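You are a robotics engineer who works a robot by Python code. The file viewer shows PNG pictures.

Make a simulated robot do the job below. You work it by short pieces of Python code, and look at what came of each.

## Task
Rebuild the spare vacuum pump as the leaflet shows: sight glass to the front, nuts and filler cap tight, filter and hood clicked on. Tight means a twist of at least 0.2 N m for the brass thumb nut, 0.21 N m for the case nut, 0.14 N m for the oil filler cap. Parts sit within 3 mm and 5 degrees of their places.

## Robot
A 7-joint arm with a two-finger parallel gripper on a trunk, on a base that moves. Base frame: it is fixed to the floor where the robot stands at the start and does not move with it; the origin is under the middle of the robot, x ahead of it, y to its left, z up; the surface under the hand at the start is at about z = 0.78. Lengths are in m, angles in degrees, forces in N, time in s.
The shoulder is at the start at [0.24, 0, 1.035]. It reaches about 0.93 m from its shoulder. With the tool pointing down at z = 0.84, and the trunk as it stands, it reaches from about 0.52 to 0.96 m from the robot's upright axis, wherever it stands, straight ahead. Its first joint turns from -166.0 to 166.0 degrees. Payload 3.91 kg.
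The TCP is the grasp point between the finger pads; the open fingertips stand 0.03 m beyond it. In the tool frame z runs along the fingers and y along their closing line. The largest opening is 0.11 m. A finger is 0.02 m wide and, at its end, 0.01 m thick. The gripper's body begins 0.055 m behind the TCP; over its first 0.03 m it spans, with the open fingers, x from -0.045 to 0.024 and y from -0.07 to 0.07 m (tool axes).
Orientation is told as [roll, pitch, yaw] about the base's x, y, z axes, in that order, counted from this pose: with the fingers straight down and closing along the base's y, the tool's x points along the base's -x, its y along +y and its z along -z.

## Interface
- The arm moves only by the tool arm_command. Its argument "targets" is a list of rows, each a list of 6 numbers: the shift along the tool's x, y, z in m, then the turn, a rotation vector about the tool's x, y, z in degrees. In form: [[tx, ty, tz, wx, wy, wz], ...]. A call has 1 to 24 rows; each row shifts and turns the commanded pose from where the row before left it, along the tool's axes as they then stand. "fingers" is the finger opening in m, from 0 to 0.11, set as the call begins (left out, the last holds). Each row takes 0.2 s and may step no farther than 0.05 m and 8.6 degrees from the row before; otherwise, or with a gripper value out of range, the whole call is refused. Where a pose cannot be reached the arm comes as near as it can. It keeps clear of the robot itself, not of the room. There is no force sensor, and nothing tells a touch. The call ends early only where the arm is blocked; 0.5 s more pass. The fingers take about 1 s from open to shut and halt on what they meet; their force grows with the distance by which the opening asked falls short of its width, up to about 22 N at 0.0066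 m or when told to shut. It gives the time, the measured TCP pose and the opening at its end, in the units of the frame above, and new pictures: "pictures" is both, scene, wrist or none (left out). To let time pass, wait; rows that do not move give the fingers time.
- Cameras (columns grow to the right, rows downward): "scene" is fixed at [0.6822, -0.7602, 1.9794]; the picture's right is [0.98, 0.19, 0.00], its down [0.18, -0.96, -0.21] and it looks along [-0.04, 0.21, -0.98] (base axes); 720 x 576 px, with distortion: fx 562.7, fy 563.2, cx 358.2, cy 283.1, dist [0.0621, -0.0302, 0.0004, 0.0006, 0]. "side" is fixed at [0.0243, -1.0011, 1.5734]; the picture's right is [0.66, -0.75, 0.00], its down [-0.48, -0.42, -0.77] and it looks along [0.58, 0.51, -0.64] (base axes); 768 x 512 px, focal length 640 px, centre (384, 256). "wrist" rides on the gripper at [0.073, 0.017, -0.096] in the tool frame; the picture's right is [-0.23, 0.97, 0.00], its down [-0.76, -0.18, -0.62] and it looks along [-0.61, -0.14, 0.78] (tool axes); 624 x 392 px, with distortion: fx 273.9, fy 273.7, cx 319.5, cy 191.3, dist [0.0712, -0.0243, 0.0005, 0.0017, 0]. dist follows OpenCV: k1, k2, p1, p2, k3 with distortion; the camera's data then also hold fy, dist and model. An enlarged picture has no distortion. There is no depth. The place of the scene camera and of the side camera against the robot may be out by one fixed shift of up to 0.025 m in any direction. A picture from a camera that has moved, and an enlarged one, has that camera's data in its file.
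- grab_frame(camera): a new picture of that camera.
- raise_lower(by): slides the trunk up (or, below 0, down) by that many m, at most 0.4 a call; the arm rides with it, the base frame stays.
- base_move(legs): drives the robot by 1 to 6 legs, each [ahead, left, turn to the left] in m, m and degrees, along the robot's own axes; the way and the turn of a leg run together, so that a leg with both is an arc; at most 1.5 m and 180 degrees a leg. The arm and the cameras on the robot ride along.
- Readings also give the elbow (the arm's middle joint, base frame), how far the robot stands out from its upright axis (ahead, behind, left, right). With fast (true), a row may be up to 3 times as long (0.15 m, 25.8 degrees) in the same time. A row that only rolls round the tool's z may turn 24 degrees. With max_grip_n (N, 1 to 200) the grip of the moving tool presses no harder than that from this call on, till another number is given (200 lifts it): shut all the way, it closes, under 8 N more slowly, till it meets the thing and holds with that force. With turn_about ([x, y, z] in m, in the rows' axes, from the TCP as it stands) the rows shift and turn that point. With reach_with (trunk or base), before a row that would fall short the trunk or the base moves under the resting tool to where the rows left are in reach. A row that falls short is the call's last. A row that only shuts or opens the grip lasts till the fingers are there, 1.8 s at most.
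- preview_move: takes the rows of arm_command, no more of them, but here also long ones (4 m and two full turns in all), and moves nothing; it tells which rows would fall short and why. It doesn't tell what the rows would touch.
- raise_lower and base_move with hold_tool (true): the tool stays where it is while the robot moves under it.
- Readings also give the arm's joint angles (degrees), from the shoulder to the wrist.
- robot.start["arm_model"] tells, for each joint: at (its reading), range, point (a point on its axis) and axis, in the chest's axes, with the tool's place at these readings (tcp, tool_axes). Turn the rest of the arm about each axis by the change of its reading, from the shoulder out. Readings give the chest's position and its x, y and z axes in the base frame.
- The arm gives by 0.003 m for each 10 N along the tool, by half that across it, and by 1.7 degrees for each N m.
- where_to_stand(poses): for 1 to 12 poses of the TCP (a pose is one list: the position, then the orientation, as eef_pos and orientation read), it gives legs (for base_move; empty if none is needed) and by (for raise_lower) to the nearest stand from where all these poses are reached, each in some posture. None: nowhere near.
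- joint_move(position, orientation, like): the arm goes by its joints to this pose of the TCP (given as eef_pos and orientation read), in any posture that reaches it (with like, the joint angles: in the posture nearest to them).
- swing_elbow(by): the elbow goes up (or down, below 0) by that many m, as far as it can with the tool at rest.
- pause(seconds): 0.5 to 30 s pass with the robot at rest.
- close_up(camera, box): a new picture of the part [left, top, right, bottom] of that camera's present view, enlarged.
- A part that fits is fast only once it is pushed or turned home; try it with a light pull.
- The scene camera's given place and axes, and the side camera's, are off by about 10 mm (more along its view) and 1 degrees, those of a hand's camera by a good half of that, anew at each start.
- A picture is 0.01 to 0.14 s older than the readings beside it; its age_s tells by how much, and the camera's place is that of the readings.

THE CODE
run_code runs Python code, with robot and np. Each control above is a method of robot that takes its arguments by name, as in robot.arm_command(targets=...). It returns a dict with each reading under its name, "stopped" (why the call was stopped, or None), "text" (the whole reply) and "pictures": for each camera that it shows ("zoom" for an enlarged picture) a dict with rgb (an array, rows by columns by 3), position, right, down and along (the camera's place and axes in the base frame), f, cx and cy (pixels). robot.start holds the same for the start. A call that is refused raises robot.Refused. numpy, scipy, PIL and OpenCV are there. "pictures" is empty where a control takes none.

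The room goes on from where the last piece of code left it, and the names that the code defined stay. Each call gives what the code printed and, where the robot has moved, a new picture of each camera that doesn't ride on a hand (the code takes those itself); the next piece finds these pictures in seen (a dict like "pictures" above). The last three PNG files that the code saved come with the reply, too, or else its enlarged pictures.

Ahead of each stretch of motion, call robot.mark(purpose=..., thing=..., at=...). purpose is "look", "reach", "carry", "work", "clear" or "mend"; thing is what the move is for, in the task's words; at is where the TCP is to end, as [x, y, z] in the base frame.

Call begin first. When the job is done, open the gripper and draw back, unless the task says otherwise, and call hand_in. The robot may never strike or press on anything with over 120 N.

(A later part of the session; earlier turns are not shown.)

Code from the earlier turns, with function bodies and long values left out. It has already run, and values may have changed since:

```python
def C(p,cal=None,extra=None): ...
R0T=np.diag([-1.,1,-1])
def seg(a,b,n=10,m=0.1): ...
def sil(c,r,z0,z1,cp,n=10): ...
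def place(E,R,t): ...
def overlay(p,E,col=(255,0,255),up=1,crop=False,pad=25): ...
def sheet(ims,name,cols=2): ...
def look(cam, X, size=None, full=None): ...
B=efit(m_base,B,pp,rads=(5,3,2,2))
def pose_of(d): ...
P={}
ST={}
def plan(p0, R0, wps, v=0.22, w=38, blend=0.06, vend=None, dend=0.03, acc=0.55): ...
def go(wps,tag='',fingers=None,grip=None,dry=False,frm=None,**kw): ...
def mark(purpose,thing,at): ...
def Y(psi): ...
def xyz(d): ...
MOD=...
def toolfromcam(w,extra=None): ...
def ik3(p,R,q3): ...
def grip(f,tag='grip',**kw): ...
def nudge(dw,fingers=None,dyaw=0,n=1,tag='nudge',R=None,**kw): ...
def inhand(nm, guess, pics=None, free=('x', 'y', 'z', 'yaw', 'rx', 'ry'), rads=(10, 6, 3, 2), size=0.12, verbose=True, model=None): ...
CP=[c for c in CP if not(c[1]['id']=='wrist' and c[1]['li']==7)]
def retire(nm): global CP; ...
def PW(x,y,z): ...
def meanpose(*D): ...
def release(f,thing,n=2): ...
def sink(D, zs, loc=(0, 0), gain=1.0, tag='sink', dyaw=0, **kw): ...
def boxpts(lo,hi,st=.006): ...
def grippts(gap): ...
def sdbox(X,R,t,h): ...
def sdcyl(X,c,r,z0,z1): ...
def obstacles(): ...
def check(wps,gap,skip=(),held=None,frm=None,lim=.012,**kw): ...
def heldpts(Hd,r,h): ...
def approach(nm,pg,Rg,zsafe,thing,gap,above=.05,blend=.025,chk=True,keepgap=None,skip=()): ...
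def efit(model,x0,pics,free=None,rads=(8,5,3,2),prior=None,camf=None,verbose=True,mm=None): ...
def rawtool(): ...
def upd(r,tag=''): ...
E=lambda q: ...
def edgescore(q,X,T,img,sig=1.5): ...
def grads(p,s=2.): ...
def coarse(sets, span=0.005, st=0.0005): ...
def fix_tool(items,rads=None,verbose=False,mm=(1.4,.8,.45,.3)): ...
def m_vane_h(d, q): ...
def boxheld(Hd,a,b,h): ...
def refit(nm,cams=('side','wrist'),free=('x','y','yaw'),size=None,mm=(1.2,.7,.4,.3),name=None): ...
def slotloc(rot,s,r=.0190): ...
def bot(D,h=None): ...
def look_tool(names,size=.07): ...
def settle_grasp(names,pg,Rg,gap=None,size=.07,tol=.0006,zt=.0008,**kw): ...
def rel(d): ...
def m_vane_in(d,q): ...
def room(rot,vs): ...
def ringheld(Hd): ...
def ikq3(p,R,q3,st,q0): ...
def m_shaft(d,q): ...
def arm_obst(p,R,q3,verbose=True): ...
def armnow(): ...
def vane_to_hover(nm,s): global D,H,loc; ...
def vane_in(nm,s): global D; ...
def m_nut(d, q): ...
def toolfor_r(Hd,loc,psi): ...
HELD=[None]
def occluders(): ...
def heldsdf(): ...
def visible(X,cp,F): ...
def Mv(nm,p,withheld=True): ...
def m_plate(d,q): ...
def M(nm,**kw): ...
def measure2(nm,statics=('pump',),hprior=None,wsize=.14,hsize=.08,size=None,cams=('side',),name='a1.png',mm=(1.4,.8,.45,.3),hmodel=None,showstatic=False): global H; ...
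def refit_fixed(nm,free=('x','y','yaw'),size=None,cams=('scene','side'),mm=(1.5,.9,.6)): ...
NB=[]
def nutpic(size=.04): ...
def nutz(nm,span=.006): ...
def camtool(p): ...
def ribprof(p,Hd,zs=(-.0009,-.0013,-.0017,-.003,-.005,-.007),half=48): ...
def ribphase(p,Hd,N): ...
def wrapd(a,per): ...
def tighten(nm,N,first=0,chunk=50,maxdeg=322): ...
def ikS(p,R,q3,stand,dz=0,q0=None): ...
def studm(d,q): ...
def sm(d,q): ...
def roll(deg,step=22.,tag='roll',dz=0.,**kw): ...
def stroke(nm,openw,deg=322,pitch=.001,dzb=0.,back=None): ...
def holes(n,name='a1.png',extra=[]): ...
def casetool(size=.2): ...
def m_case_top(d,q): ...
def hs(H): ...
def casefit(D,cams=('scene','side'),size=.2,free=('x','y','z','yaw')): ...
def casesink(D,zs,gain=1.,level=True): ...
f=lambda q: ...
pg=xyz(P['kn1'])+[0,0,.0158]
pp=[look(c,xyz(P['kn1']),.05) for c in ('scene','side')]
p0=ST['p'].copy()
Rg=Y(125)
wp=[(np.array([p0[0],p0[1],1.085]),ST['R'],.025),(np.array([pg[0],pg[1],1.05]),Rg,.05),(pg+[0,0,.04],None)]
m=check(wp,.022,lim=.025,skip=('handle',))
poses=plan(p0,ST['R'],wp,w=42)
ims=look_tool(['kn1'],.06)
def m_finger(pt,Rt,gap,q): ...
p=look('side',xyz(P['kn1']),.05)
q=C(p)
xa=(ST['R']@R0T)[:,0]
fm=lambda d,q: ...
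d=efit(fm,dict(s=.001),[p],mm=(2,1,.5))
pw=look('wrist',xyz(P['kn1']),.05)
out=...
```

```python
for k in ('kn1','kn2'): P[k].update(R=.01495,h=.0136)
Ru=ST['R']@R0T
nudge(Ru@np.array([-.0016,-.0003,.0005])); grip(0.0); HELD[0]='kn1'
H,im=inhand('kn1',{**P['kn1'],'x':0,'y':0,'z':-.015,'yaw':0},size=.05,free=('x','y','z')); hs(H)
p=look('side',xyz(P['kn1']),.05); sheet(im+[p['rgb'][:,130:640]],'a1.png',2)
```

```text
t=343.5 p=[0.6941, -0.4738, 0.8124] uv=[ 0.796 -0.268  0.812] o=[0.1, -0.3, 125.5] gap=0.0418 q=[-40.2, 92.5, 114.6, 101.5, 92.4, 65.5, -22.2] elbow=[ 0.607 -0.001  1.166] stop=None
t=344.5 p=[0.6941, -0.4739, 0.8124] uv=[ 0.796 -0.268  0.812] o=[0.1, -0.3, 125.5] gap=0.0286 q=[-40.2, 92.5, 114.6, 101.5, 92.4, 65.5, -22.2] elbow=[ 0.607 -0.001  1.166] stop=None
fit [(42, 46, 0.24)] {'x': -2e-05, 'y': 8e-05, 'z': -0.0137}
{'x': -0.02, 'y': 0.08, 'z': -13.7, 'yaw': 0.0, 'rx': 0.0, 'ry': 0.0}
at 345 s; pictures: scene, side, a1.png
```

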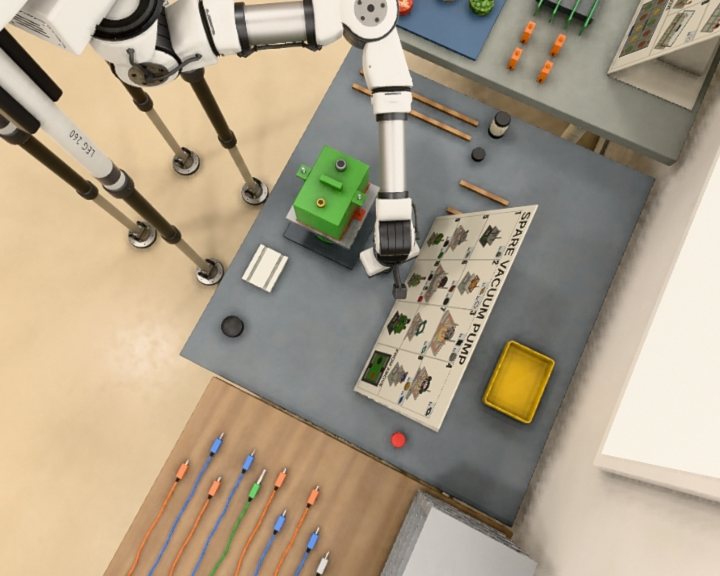

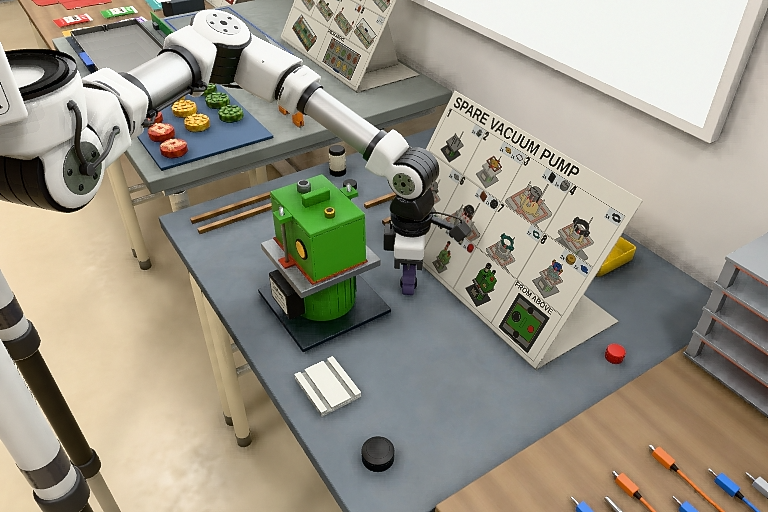

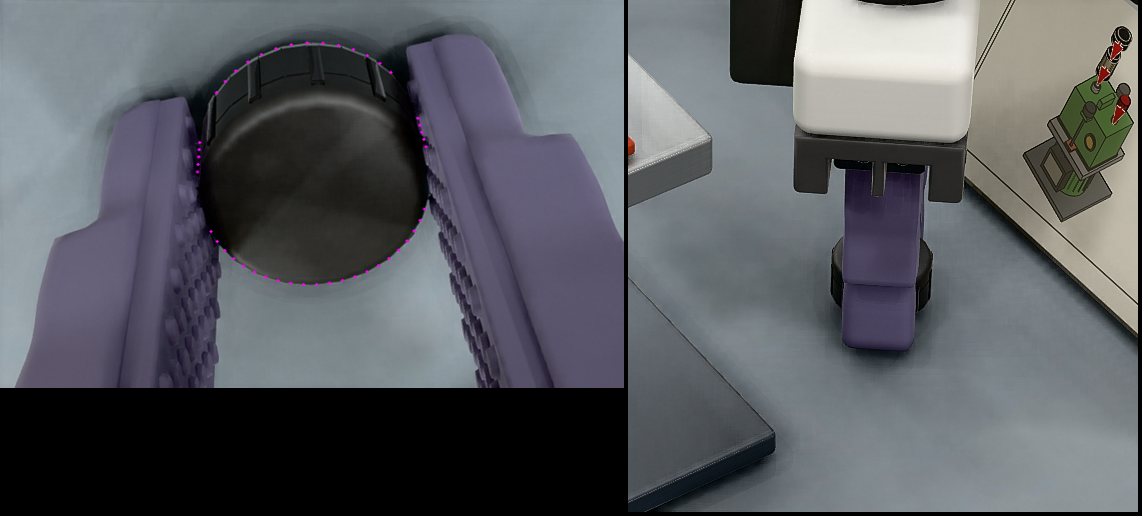

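```python
loc=(.058,0)
pt,Rt=toolfor_r(H,(*loc,.1325),0); q,_=ik3(pt,Rt,84); psi=q[6]+157; print(q.round(0),psi)
pt,Rt=toolfor_r(H,(*loc,.1325),psi); p0=ST['p'].copy()
retire('kn1'); P['kn1']={**P['kn1'],'x':0.,'y':2.,'z':0.}
wp=[(p0+[0,0,.08],None,.02),(np.array([p0[0],p0[1],1.085]),Y(185),.05),(pt+[0,0,.03],Rt,.02),(pt,None)]
m=check(wp,.0286,held=heldpts(H,.015,.0187),lim=.025)
if m>3:
    mark('carry','case nut',toolfor_r(H,(*loc,.119),psi)[0]); go(wp,'carry kn1',w=42,vend=.05,dend=.01)
    HELD[0]='kn1'; D=measure2('kn1',statics=('case',),hprior=dict(x=.0005,y=.0003,z=.001),hsize=.05,wsize=.2,cams=('side',),showstatic=True)
```

```text
[-61. 103.  84. 124.  75.  87. 102.] 258.6336405477048
near: {'pumpplate': (18.6, 0.0), 'studB': (13.7, 0.98), 'case': (20.5, 0.98), 'handle': (10.7, 0.98), 'held-studB': (13.1, 0.98), 'held-case': (18.1, 0.98), 'held-handle': (20.2, 0.98)}
19 rows
t=348.7 p=[0.6186, -0.4036, 1.043] uv=[ 0.705 -0.221  1.043] o=[0.3, -0.3, -101.8] gap=0.0286 q=[-62.4, 108.8, 86.5, 124.2, 72.5, 82.0, -155.0] elbow=[0.501 0.078 1.288] stop=None
tool [ 0.6195 -0.4034  1.0448] rpy [   0.23   -0.27 -101.83] minus reading [1.4 0.5 1.2]
fit [(112, 146, 0.29), (33, 41, 0.38), (8, 32, 0.48)] {'cx': 0.00214, 'cy': 0.00086, 'cz': 0.0011, 'rz_': -0.07, 'x': 0.00047, 'y': 9e-05, 'z': -0.0142}
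held: mm [ 57.55   1.65 134.2 ] dyaw -86.28 tilt -0.31 -0.17
at 349 s; pictures: scene, side, a1.png
```

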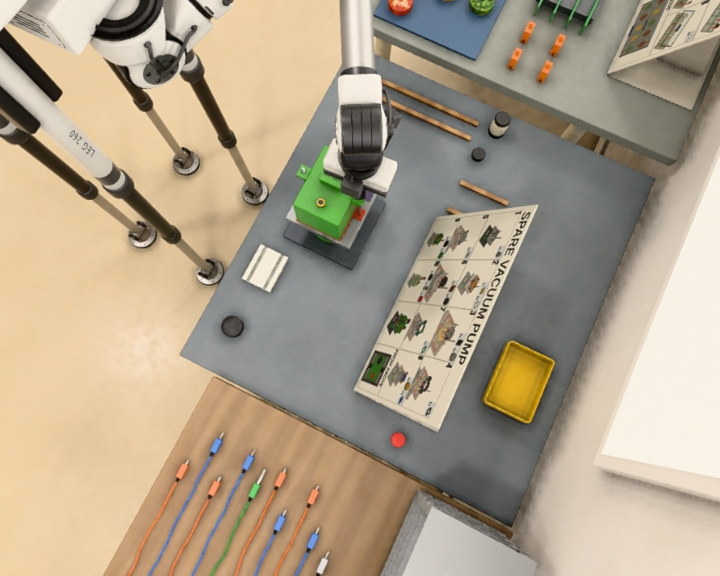

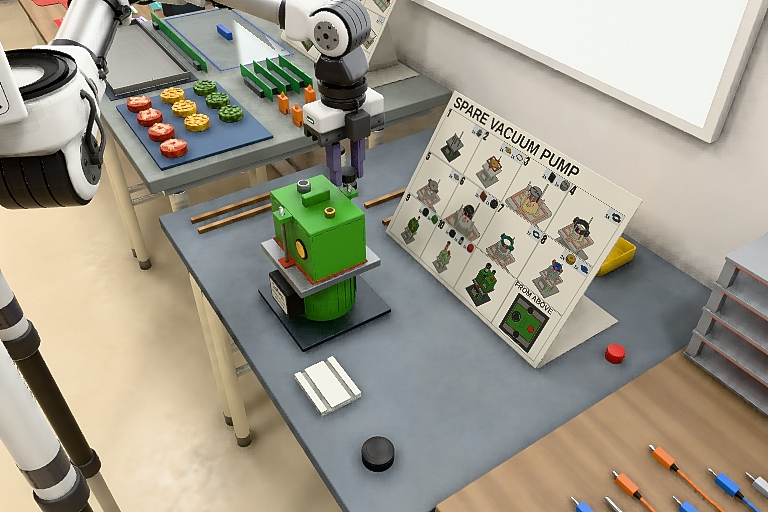

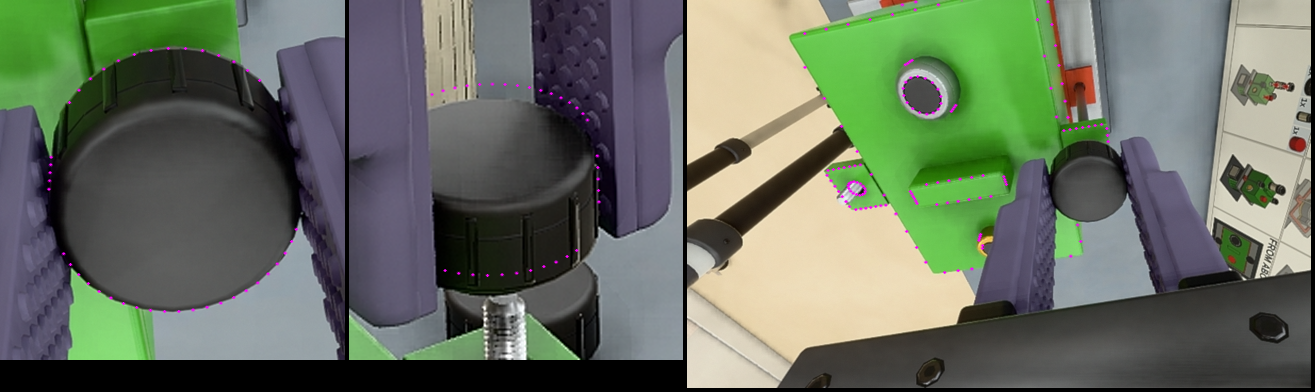

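```python
def m_round(d,q):  # rounded cylinder, origin top centre: outline only
    R,t=pose_of(d); cp=R.T@(q['position']-t); a0=np.arctan2(cp[1],cp[0]); E=[]
    for zc,f,aa,sg in ((-d['f'],d['f'],a0+np.pi+np.radians(np.linspace(-72,72,25)),1),(-d['h']+d['fb'],d['fb'],a0+np.radians(np.linspace(-62,62,21)),-1)):
        def pts(aa):
            e=np.stack([np.cos(aa),np.sin(aa),0*aa],1); c=e*(d['R']-f)+[0,0,zc]; v=cp-c; vr=(v*e).sum(1); vz=v[:,2]
            n=np.stack([vz,-vr],1); n/=np.linalg.norm(n,axis=1)[:,None]; return c+f*(e*n[:,:1]+np.outer(n[:,1],[0,0,1]))
        X=pts(aa); T=pts(aa+.01)-X; E.append((X,T/np.linalg.norm(T,axis=1)[:,None]))
    E+=sil([0,0],d['R']+d.get('rib',0),-d['h']*.8,-d['h']*.35,cp,4)
    return place(E,R,t)
print([n for n,p in CP if n.startswith('kn')])
```

```text
[]
at 349 s; pictures: none, as the robot has not moved
```

```python
d0={**P['kn1_0'],'f':.002,'fb':.0007,'rib':.0003,'R':.015,'h':.014}
d0=efit(m_round,d0,pp,free=['x','y','z','R','h'],mm=(1.2,.7,.4)); ims=[overlay(C(p),lambda q:m_round(d0,q),crop=360,pad=45) for p in pp]
for k in ('kn1','kn2'): P[k].update({a:d0[a] for a in ('R','h','f','fb','rib')}); MOD[k]=m_round
H.update({a:d0[a] for a in ('R','h','f','fb','rib')})
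H,im=inhand('kn1',H,size=.05,free=('x','y','z'),rads=(8,5,3,2)); hs(H)
D=measure2('kn1',statics=('case',),hprior=dict(x=.001,y=.0003,z=.0015),hsize=.05,wsize=.2,cams=('side',),mm=(2,1.2,.7,.4),name='a2.png'); hs(H); sheet(ims+im,'a1.png',3)
```

```text
fit [(51, 54, 0.15), (44, 54, 0.16)] {'x': 0.69416, 'y': -0.47395, 'z': 0.79773, 'R': 0.01497, 'h': 0.01381}
fit [(48, 54, 0.22)] {'x': 0.00118, 'y': -9e-05, 'z': -0.01545}
{'x': 1.18, 'y': -0.09, 'z': -15.45, 'yaw': 0.0, 'rx': 0.0, 'ry': 0.0}
tool [ 0.6195 -0.4034  1.0448] rpy [   0.23   -0.27 -101.83] minus reading [1.4 0.5 1.2]
fit [(106, 146, 0.31), (44, 50, 0.31), (29, 40, 0.68)] {'cx': 0.00165, 'cy': 0.00073, 'cz': 0.00039, 'rz_': -0.05, 'x': 0.00116, 'y': -0.00011, 'z': -0.01543}
held: mm [ 57.     0.67 132.26] dyaw -86.26 tilt -0.31 -0.17
{'x': 1.16, 'y': -0.11, 'z': -15.43, 'yaw': 0.0, 'rx': 0.0, 'ry': 0.0}
at 349 s; pictures: a2.png, a1.png
```

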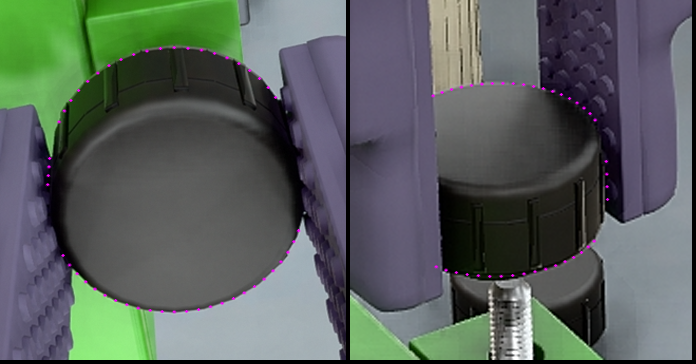

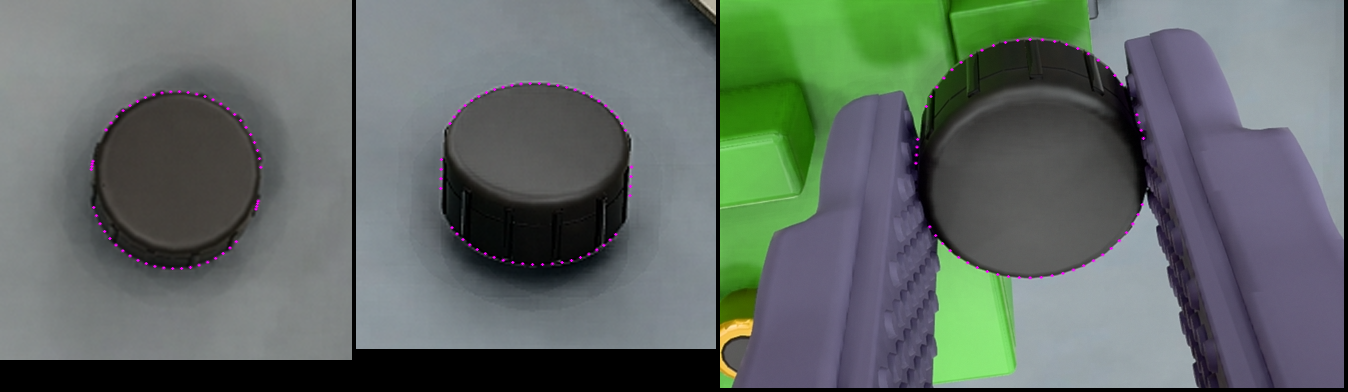

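```python
sink(D,[.1305,.129],loc=loc,gain=.8)
def kmeas(nm,**kw): return measure2(nm,statics=('case',),hprior=dict(x=.0006,y=.0003,z=.001),hsize=.05,wsize=.2,cams=('side',),mm=(2,1.2,.7,.4),**kw)
D=kmeas('kn1')
```

```text
t=349.4 p=[0.6191, -0.4044, 1.0414] uv=[ 0.705 -0.222  1.041] o=[0.3, -0.3, -101.9] gap=0.0286 q=[-62.1, 108.7, 86.9, 124.2, 72.8, 81.8, -155.1] elbow=[0.503 0.077 1.287] stop=None
tool [ 0.6203 -0.404   1.0422] rpy [   0.24   -0.21 -101.89] minus reading [1.7 0.4 0.9]
fit [(111, 147, 0.37), (43, 49, 0.25), (27, 41, 0.64)] {'cx': 0.00208, 'cy': 0.00041, 'cz': 0.00069, 'rz_': -0.17, 'x': 0.00123, 'y': -0.0001, 'z': -0.01551}
held: mm [ 57.81   0.22 129.51] dyaw -86.35 tilt -0.26 -0.19
at 349 s; pictures: scene, side, a1.png
```

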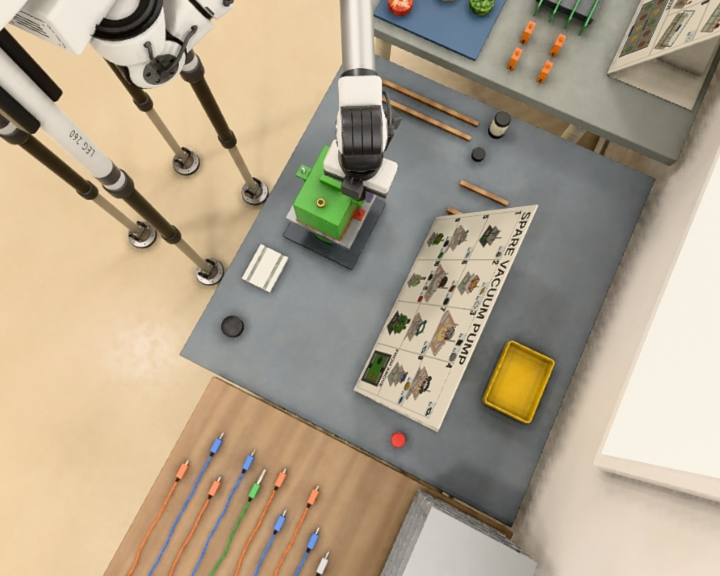

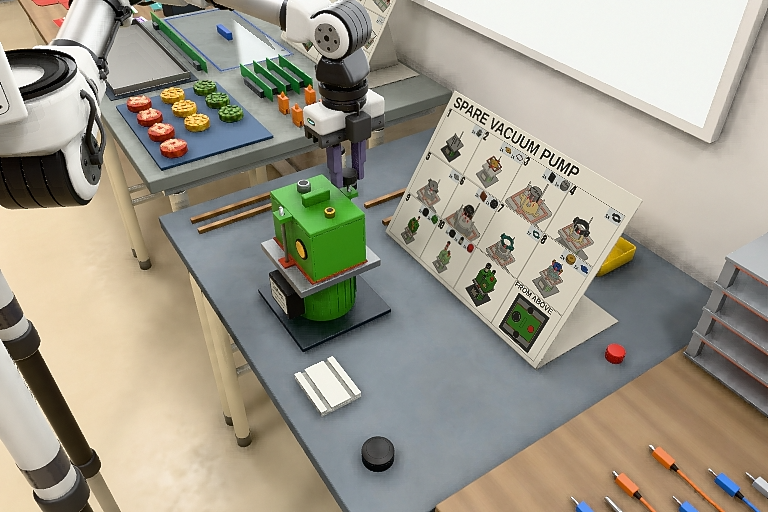

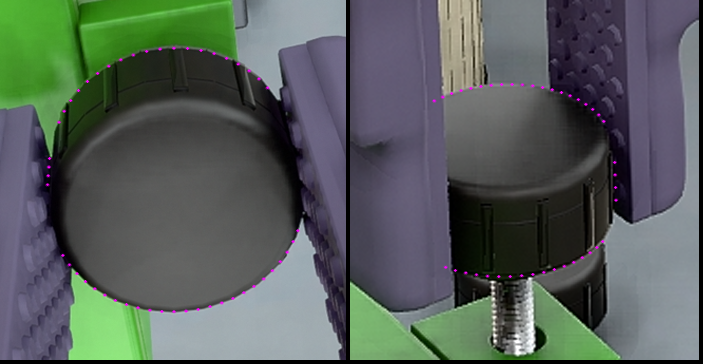

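```python
sink(D,[.127,.1245,.122,.120,.1183],loc=loc,gain=.5)
D=kmeas('kn1'); hs(H)
```

```text
t=350.6 p=[0.6184, -0.4046, 1.0314] uv=[ 0.705 -0.222  1.031] o=[0.3, -0.2, -101.9] gap=0.0286 q=[-61.7, 108.1, 88.4, 124.5, 74.2, 80.9, -155.5] elbow=[0.503 0.075 1.28 ] stop=None
tool [ 0.6206 -0.4046  1.0313] rpy [   0.27   -0.13 -101.79] minus reading [ 1.9 -0.1  0.2]
fit [(110, 138, 0.25), (40, 48, 0.27), (27, 41, 0.73)] {'cx': 0.00154, 'cy': -3e-05, 'cz': 0.00025, 'rz_': -0.01, 'x': 0.00118, 'y': -8e-05, 'z': -0.01555}
held: mm [ 58.45  -0.04 118.82] dyaw -86.19 tilt -0.18 -0.23
{'x': 1.18, 'y': -0.08, 'z': -15.55, 'yaw': 0.0, 'rx': 0.0, 'ry': 0.0}
at 351 s; pictures: scene, side, a1.png
```

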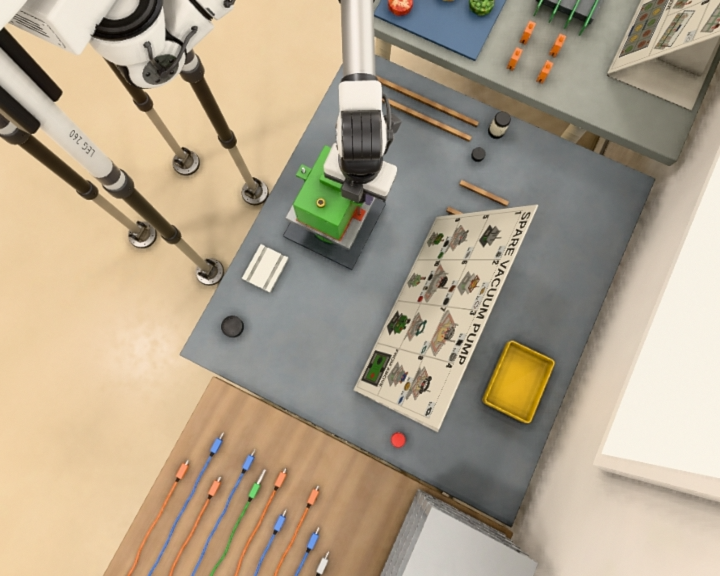

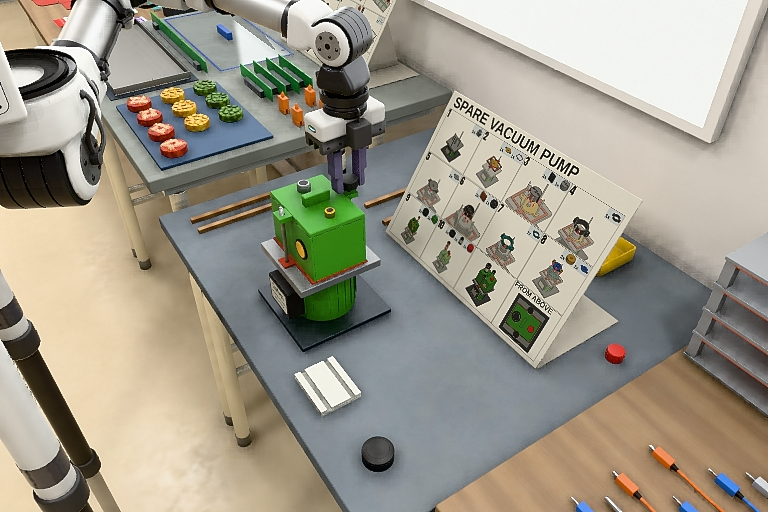

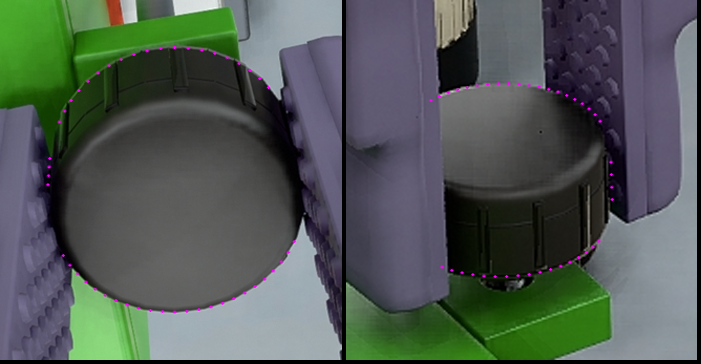

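```python
def nutpic(size=.05):
    pt,Rt=toolfromcam(ST['w']); p=look('wrist',pt+Rt@R0T@(xyz(H)-[0,0,.006]),size); NB.append(p); return (255*(p['rgb'][:,110:514]/255.)**.6).astype(np.uint8)
mark('work','case nut',ST['p']-[0,0,.004])
a=nutpic(); rows=[[0,0,.002/15,0,0,322/15]]*15
try: r=upd(robot.arm_command(targets=rows,turn_about=[-.0011,0,0]),'roll')
except robot.Refused as e: print(e); r=None
if r: b=nutpic(); d,c=nutz('kn1'); sheet([a,b,c],'a1.png',4); print(H['z'])
```

```text
t=354.0 p=[0.6187, -0.4058, 1.0287] uv=[ 0.705 -0.223  1.029] o=[-0.1, -0.4, -63.5] gap=0.0286 q=[-59.9, 90.4, 79.6, 124.6, 83.8, 97.9, 162.8] elbow=[0.518 0.086 1.179] stop=None
nut top 117.93 n 22
-0.01416834328869676
at 354 s; pictures: scene, side, a1.png
```

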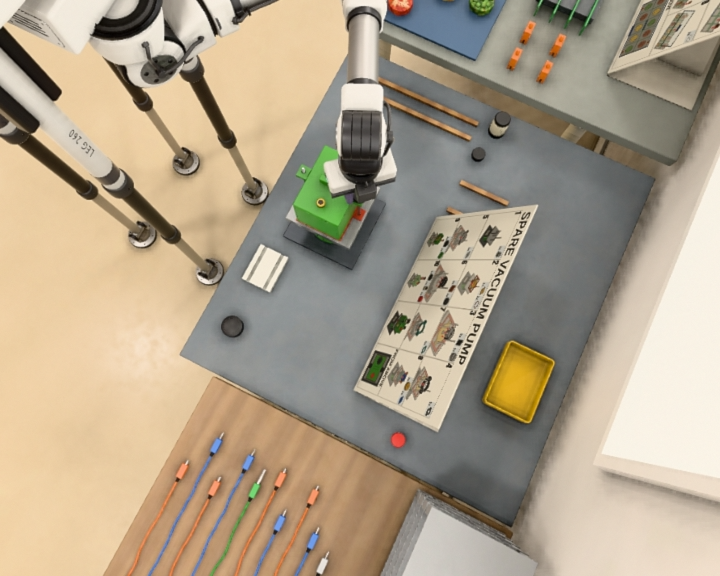

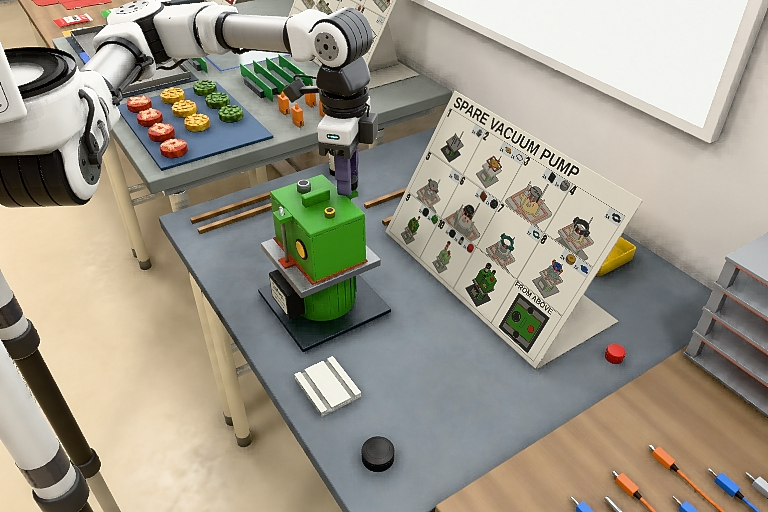

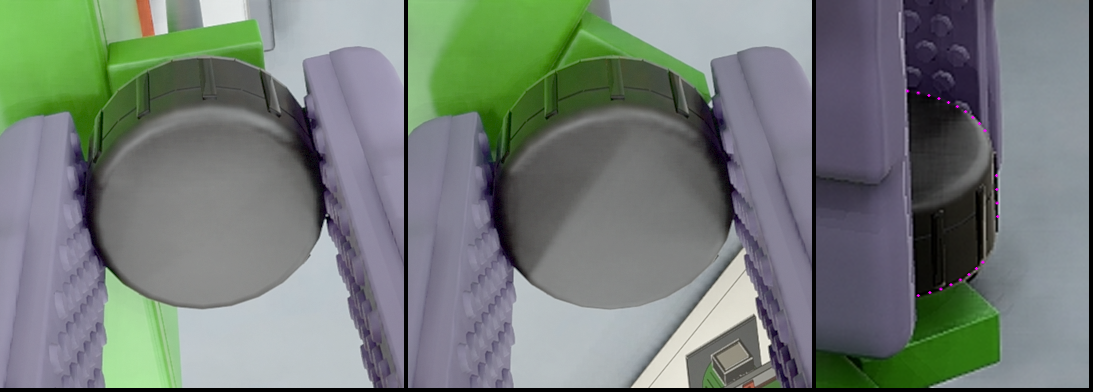

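```python
def hpos(nm):
    global H
    h,_=inhand(nm,H,size=.05,free=('x','y','z'),rads=(10,6,3,2),verbose=False); H=h; hs(H)
hpos('kn1')
d=stroke('kn1',.038,deg=320,pitch=.0005); hpos('kn1')
```

```text
{'x': 1.22, 'y': -0.05, 'z': -15.5, 'yaw': 0.0, 'rx': 0.0, 'ry': 0.0}
t=358.1 p=[0.6195, -0.4048, 1.0285] uv=[ 0.706 -0.222  1.028] o=[0.0, -0.3, -103.3] gap=0.0377 q=[-61.6, 110.4, 89.9, 124.4, 72.8, 78.6, -153.4] elbow=[0.505 0.07  1.293] stop=None
t=358.6 p=[0.6195, -0.405, 1.0285] uv=[ 0.706 -0.222  1.028] o=[0.0, -0.3, -103.3] gap=0.0292 q=[-61.6, 110.4, 89.9, 124.4, 72.8, 78.6, -153.3] elbow=[0.503 0.072 1.294] stop=None
t=362.1 p=[0.6184, -0.4057, 1.0264] uv=[ 0.705 -0.223  1.026] o=[-0.2, -0.5, -63.6] gap=0.0291 q=[-59.7, 88.8, 78.8, 124.6, 84.6, 99.3, 162.8] elbow=[0.521 0.085 1.165] stop=None
nut top 116.99 n 22
{'x': 0.76, 'y': -0.04, 'z': -14.02, 'yaw': 0.0, 'rx': 0.0, 'ry': 0.0}
at 362 s; pictures: scene, side, a1.png
```

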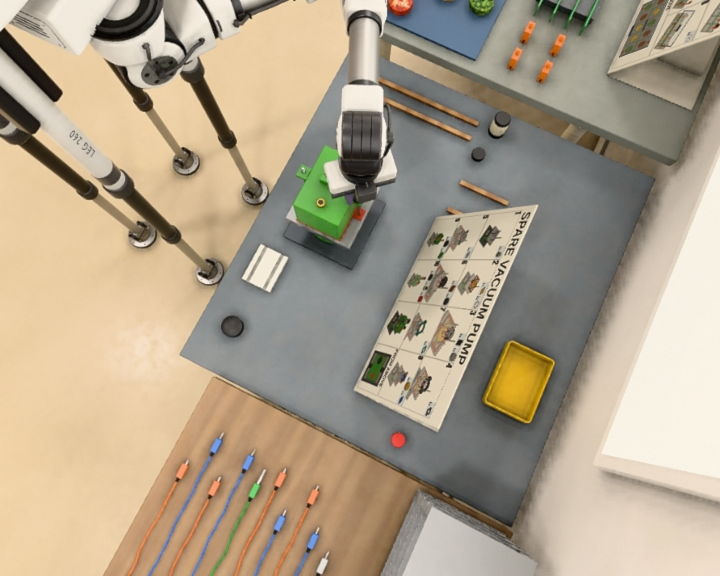

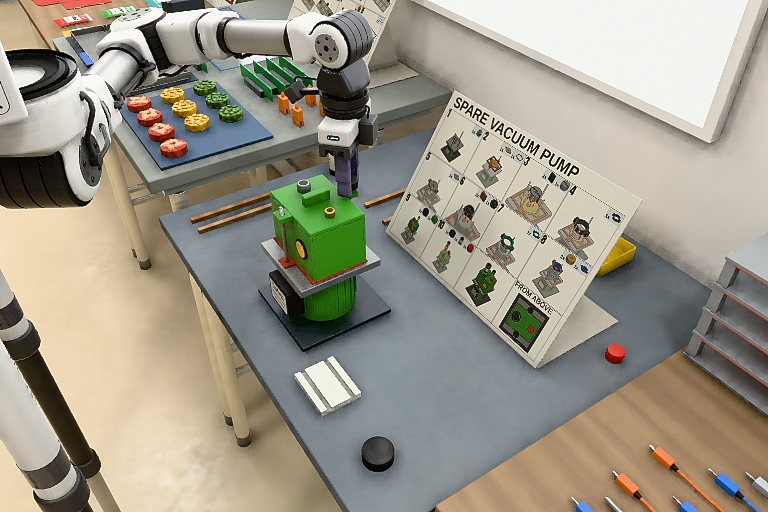

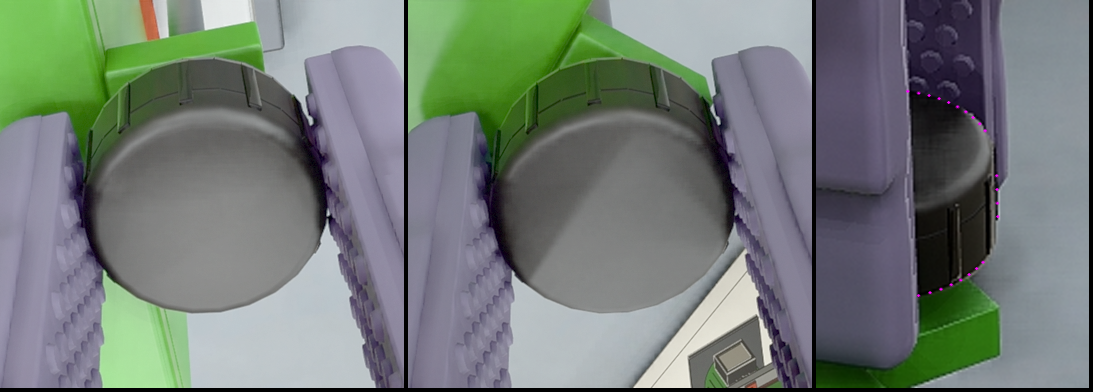

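```python
d=stroke('kn1',.038,deg=320,pitch=0); hpos('kn1'); print([ribphase(p,H,12) for p in NB[-2:]])
```

```text
t=366.0 p=[0.6188, -0.4036, 1.0275] uv=[ 0.705 -0.221  1.028] o=[-0.1, -0.3, -103.4] gap=0.0383 q=[-61.8, 109.2, 89.5, 124.6, 73.7, 79.4, -153.6] elbow=[0.505 0.078 1.289] stop=None
t=367.2 p=[0.6199, -0.4047, 1.0287] uv=[ 0.706 -0.222  1.029] o=[0.0, -0.3, -103.4] gap=0.029 q=[-61.7, 109.2, 89.5, 124.5, 73.7, 79.4, -153.6] elbow=[0.503 0.076 1.288] stop=None
t=371.3 p=[0.618, -0.4041, 1.0267] uv=[ 0.704 -0.222  1.027] o=[-0.2, -0.3, -63.5] gap=0.029 q=[-59.7, 88.9, 79.2, 124.7, 84.7, 99.2, 162.7] elbow=[0.521 0.085 1.171] stop=None
nut top 116.12 n 24
{'x': 1.04, 'y': -0.05, 'z': -14.6, 'yaw': 0.0, 'rx': 0.0, 'ry': 0.0}
[(np.float64(13.388170594058588), np.float64(0.5317162057829103)), (np.float64(13.824848651345944), np.float64(0.5147648756277726))]
at 371 s; pictures: scene, side, a1.png
```

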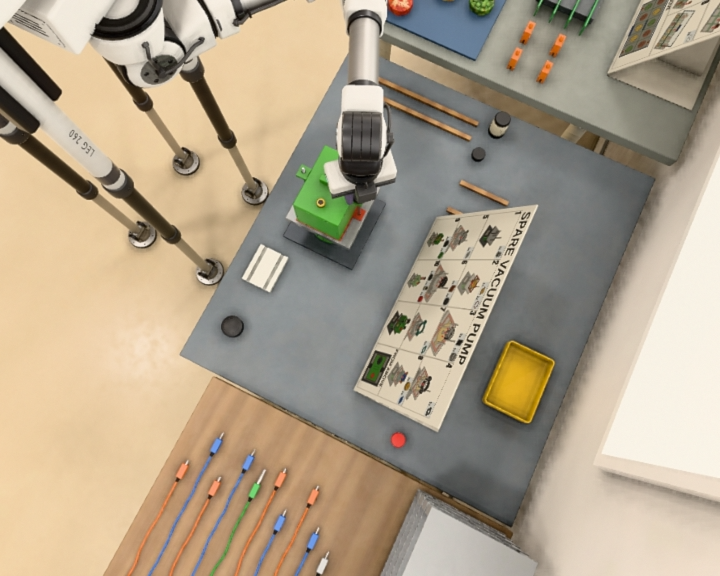

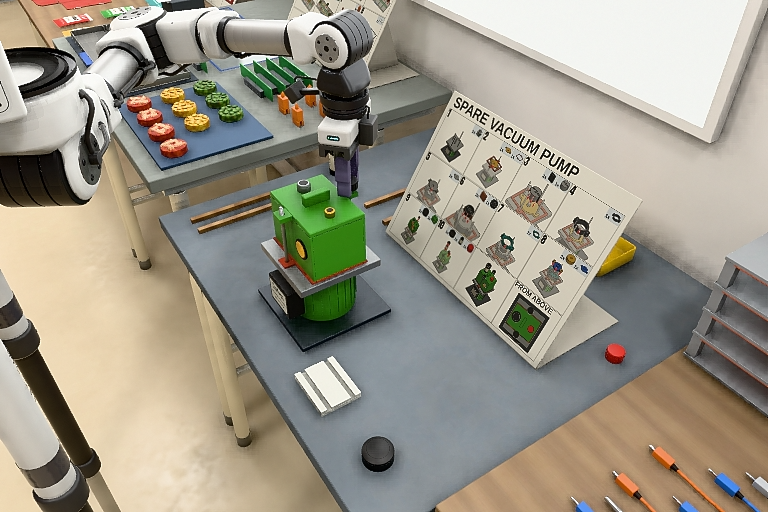

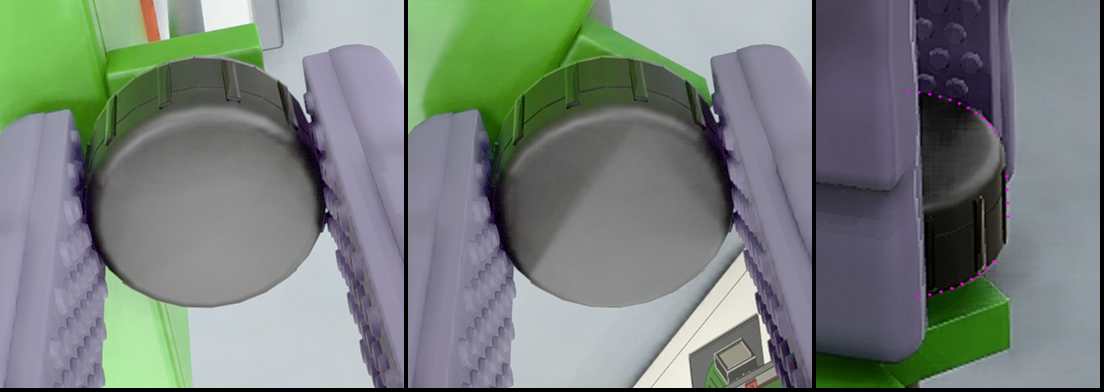

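```python
d=stroke('kn1',.038,deg=320,pitch=0.0003); hpos('kn1'); print([ribphase(p,H,12) for p in NB[-2:]])
```

```text
t=376.2 p=[0.6159, -0.4057, 1.0278] uv=[ 0.703 -0.224  1.028] o=[0.3, 0.0, -103.2] gap=0.0381 q=[-61.5, 110.6, 90.3, 124.9, 73.3, 77.9, -153.9] elbow=[0.503 0.071 1.296] stop=None
t=376.9 p=[0.6167, -0.4058, 1.0277] uv=[ 0.704 -0.224  1.028] o=[0.6, -0.2, -103.1] gap=0.0289 q=[-61.6, 110.6, 90.4, 124.8, 73.4, 77.9, -153.9] elbow=[0.503 0.071 1.296] stop=None
t=380.5 p=[0.6192, -0.4063, 1.0263] uv=[ 0.706 -0.224  1.026] o=[0.1, -0.1, -63.3] gap=0.0288 q=[-59.5, 88.9, 79.3, 124.7, 84.9, 99.2, 162.4] elbow=[0.525 0.083 1.167] stop=None
nut top 115.25 n 22
{'x': 0.38, 'y': -0.05, 'z': -14.77, 'yaw': 0.0, 'rx': 0.0, 'ry': 0.0}
[(np.float64(-7.07291277554038), np.float64(0.5295986707534772)), (np.float64(-7.275821302270557), np.float64(0.544847269488877))]
at 380 s; pictures: scene, side, a1.png
```

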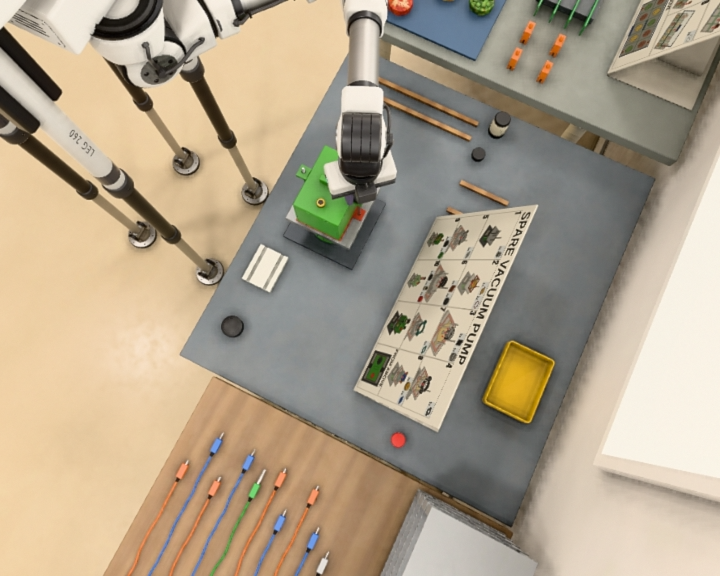

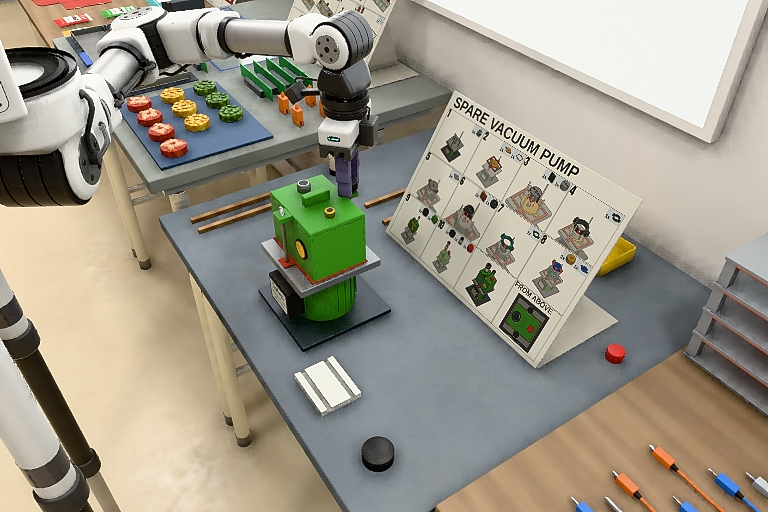

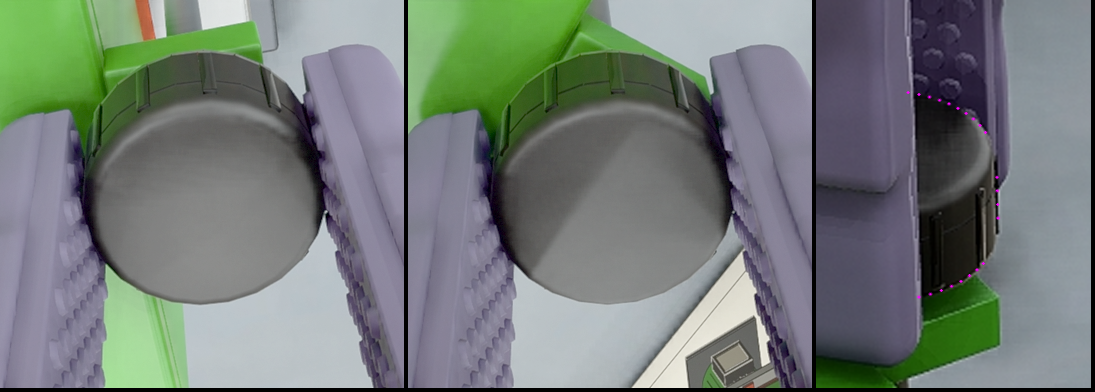

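```python
def phase(nm,N):
    im=nutpic(); h,_=inhand(nm,H,pics=[NB[-1]],free=('x','y','z'),rads=(10,6,3,2),verbose=False); ph,qf=ribphase(NB[-1],h,N); print('   rib phase',round(ph,1),'q',round(qf,2),'in hand',(xyz(h)*1000).round(1)); return im,ph
robot.arm_command(targets=[[0]*6],fingers=.038); roll(-321,step=23.5,tag='back'); grip(0.0)
a,p0_=phase('kn1',12); roll(245); b,p1_=phase('kn1',12); roll(40,step=20); c,p2_=phase('kn1',12)
print(wrapd(p1_-p0_,30),wrapd(p2_-p1_,30)); d,e=nutz('kn1'); sheet([a,b,c,e],'a1.png',4)
```

```text
t=384.8 p=[0.6184, -0.405, 1.0268] uv=[ 0.705 -0.223  1.027] o=[0.4, -0.1, -102.1] gap=0.0376 q=[-61.7, 110.5, 90.3, 124.9, 73.4, 77.9, -154.9] elbow=[0.503 0.071 1.296] stop=None
t=385.5 p=[0.6193, -0.4047, 1.028] uv=[ 0.706 -0.222  1.028] o=[0.5, -0.1, -102.1] gap=0.0291 q=[-61.7, 110.5, 90.3, 124.9, 73.5, 77.9, -154.9] elbow=[0.503 0.071 1.296] stop=None
   rib phase 1.3 q 0.54 in hand [  1.1  -0.  -15.6]
t=388.4 p=[0.619, -0.4051, 1.0284] uv=[ 0.706 -0.222  1.028] o=[-0.3, -0.1, 13.0] gap=0.0292 q=[-60.2, 92.0, 80.8, 124.7, 83.2, 96.1, 86.5] elbow=[0.519 0.088 1.189] stop=None
   rib phase 11.9 q 0.51 in hand [  0.9  -0.1 -16.3]
t=389.2 p=[0.6193, -0.4051, 1.0285] uv=[ 0.706 -0.222  1.028] o=[-0.3, -0.4, -27.2] gap=0.0288 q=[-60.0, 90.5, 80.0, 124.7, 84.0, 97.5, 126.4] elbow=[0.523 0.087 1.179] stop=None
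   rib phase -13.1 q 0.49 in hand [  0.6   0.  -16.5]
10.637572353113214 4.928985346921991
nut top 114.8 n 19
at 389 s; pictures: scene, side, a1.png
```

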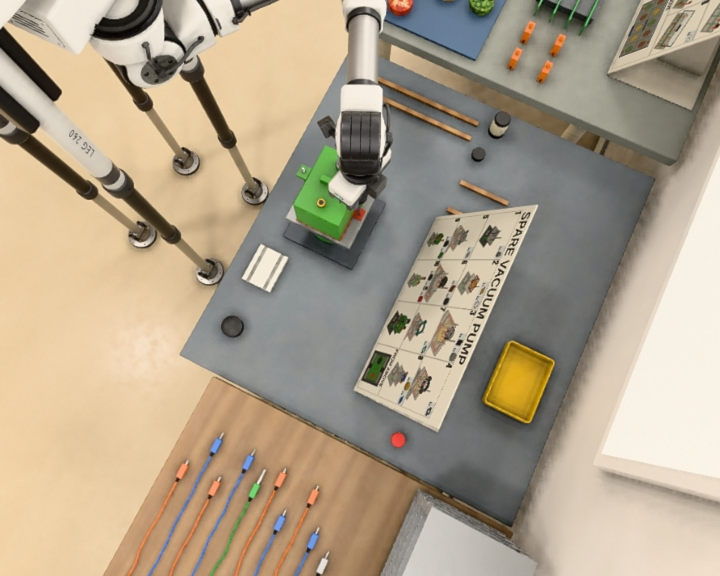

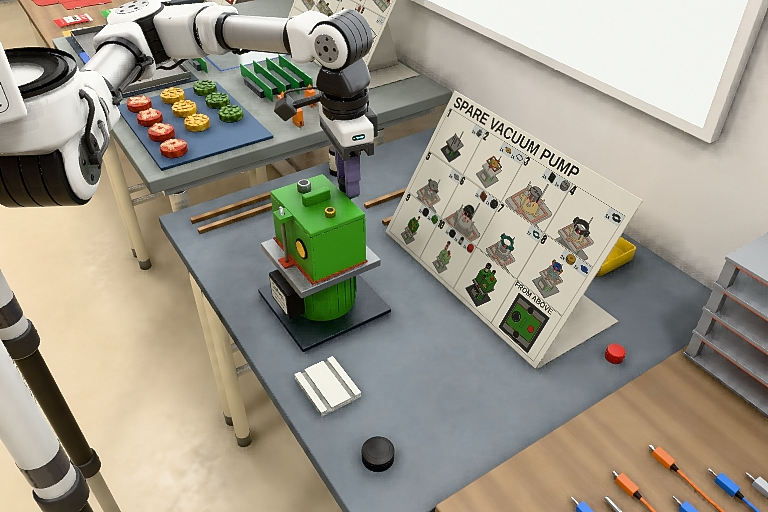

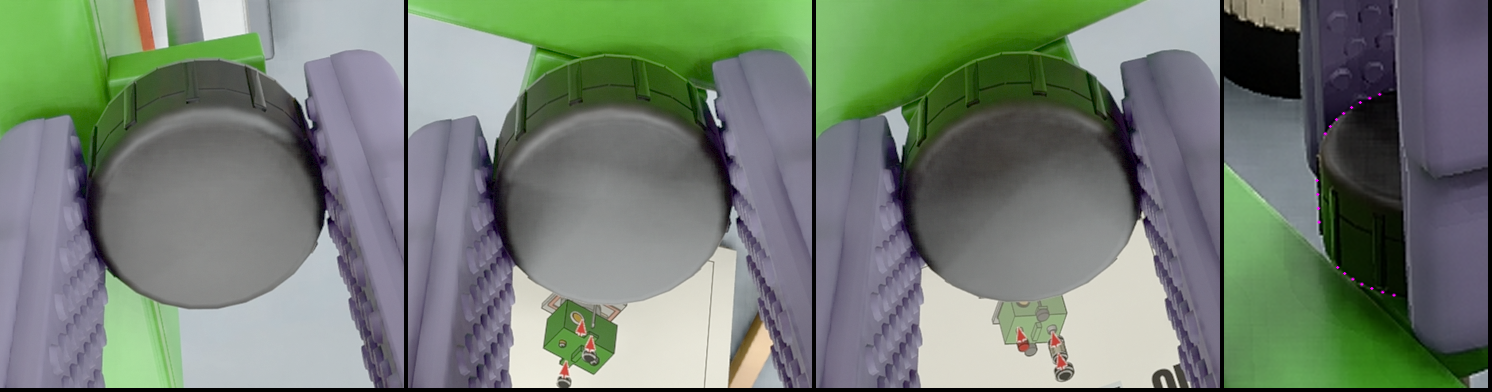

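```python
roll(20,step=11); e,p3_=phase('kn1',12); print(wrapd(p3_-p2_,30)); sheet([c,e],'a1.png',4)
```

```text
t=390.0 p=[0.6194, -0.4051, 1.0285] uv=[ 0.706 -0.222  1.028] o=[-0.2, -0.3, -47.0] gap=0.0296 q=[-59.7, 89.2, 79.3, 124.5, 84.5, 98.9, 146.1] elbow=[0.524 0.087 1.173] stop=None
   rib phase 4.6 q 0.52 in hand [  0.6  -0.  -16.6]
-12.281532799603767
at 390 s; pictures: scene, side, a1.png
```

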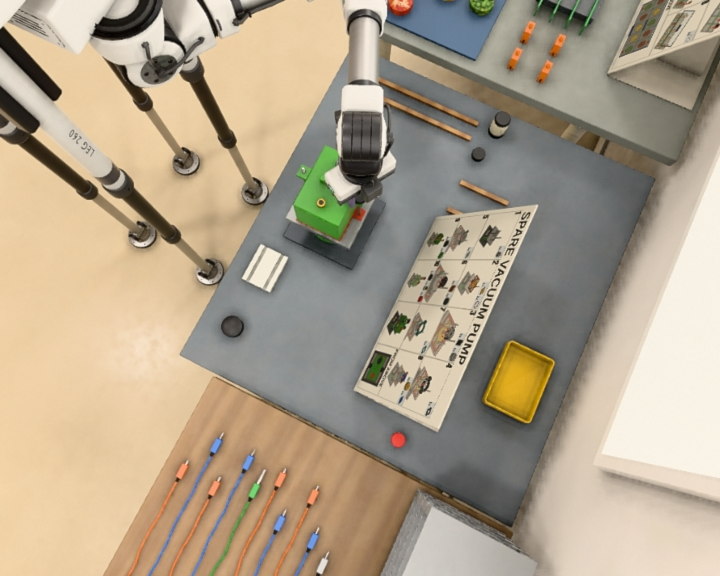

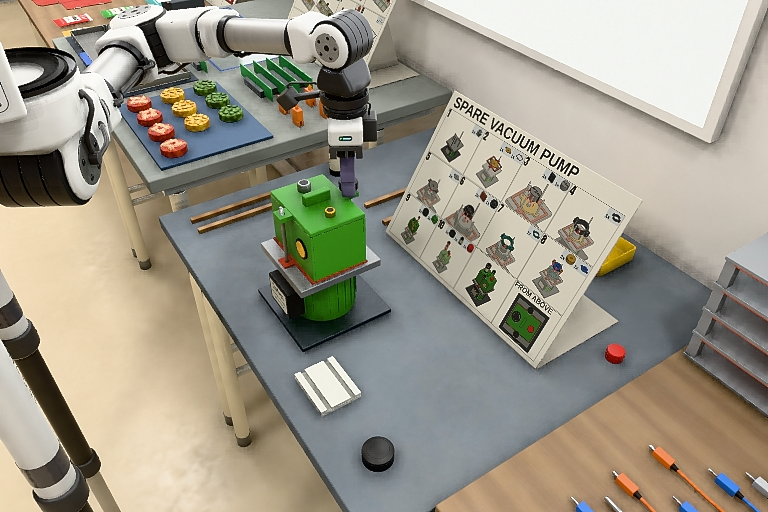

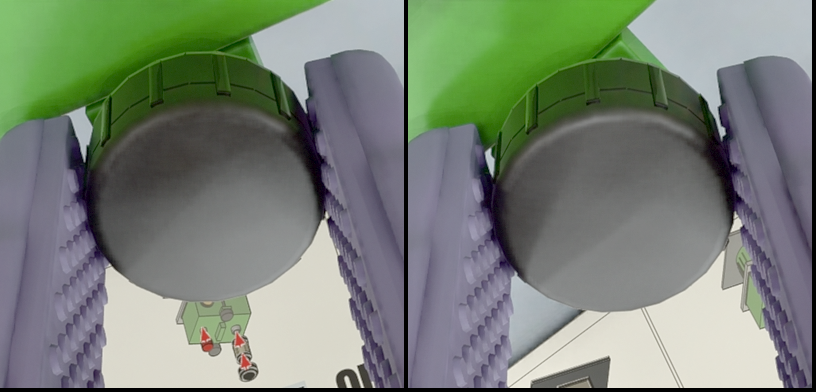

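```python
X=PW(*loc,0); P['kn1']={**P['kn1'],'x':X[0],'y':X[1],'z':B['z']+.1148}; HELD[0]=None
refit_fixed('kn2',free=('x','y','z'),size=.05); print(xyz(P['kn2']))
pg=xyz(P['kn2'])+[0,0,.0158]; Rg=Y(150); print(ik3(pg,Rg,95)[0].round(0))
p0=ST['p'].copy()
wp=[(np.array([p0[0],p0[1],1.085]),ST['R'],.025),((p0+pg)/2*[1,1,0]+[0,0,1.07],Y(45),.1),(np.array([pg[0],pg[1],.95]),Rg,.05),(pg+[0,0,.04],None)]
m=check(wp,.038,lim=.025,skip=('kn1',)); check([(pg,Rg)],.042,frm=(pg+[0,0,.04],Rg),lim=.03); go(wp,dry=True,w=42)
```

```text
fit [(50, 54, 0.15)] {'x': 0.85253, 'y': -0.17766, 'z': 0.79488}
kn2 mm [ 220.92  282.03 -101.99] dyaw 15.58 tilt 0.00 0.00
[ 0.8525 -0.1777  0.7949]
[-61.  76.  95.  69. 101.  81. 365.]
near: {'studB': (16.0, 0.0), 'filt': (22.4, 0.99), 'case': (15.4, 0.0), 'handle': (16.2, 0.0)}
near: {'kn2': (6.1, 0.6), 'filt': (20.1, 0.0)}
29 rows: every row is in reach
at 390 s; pictures: scene, side, 1570_zoom.png, 1571_zoom.png
```

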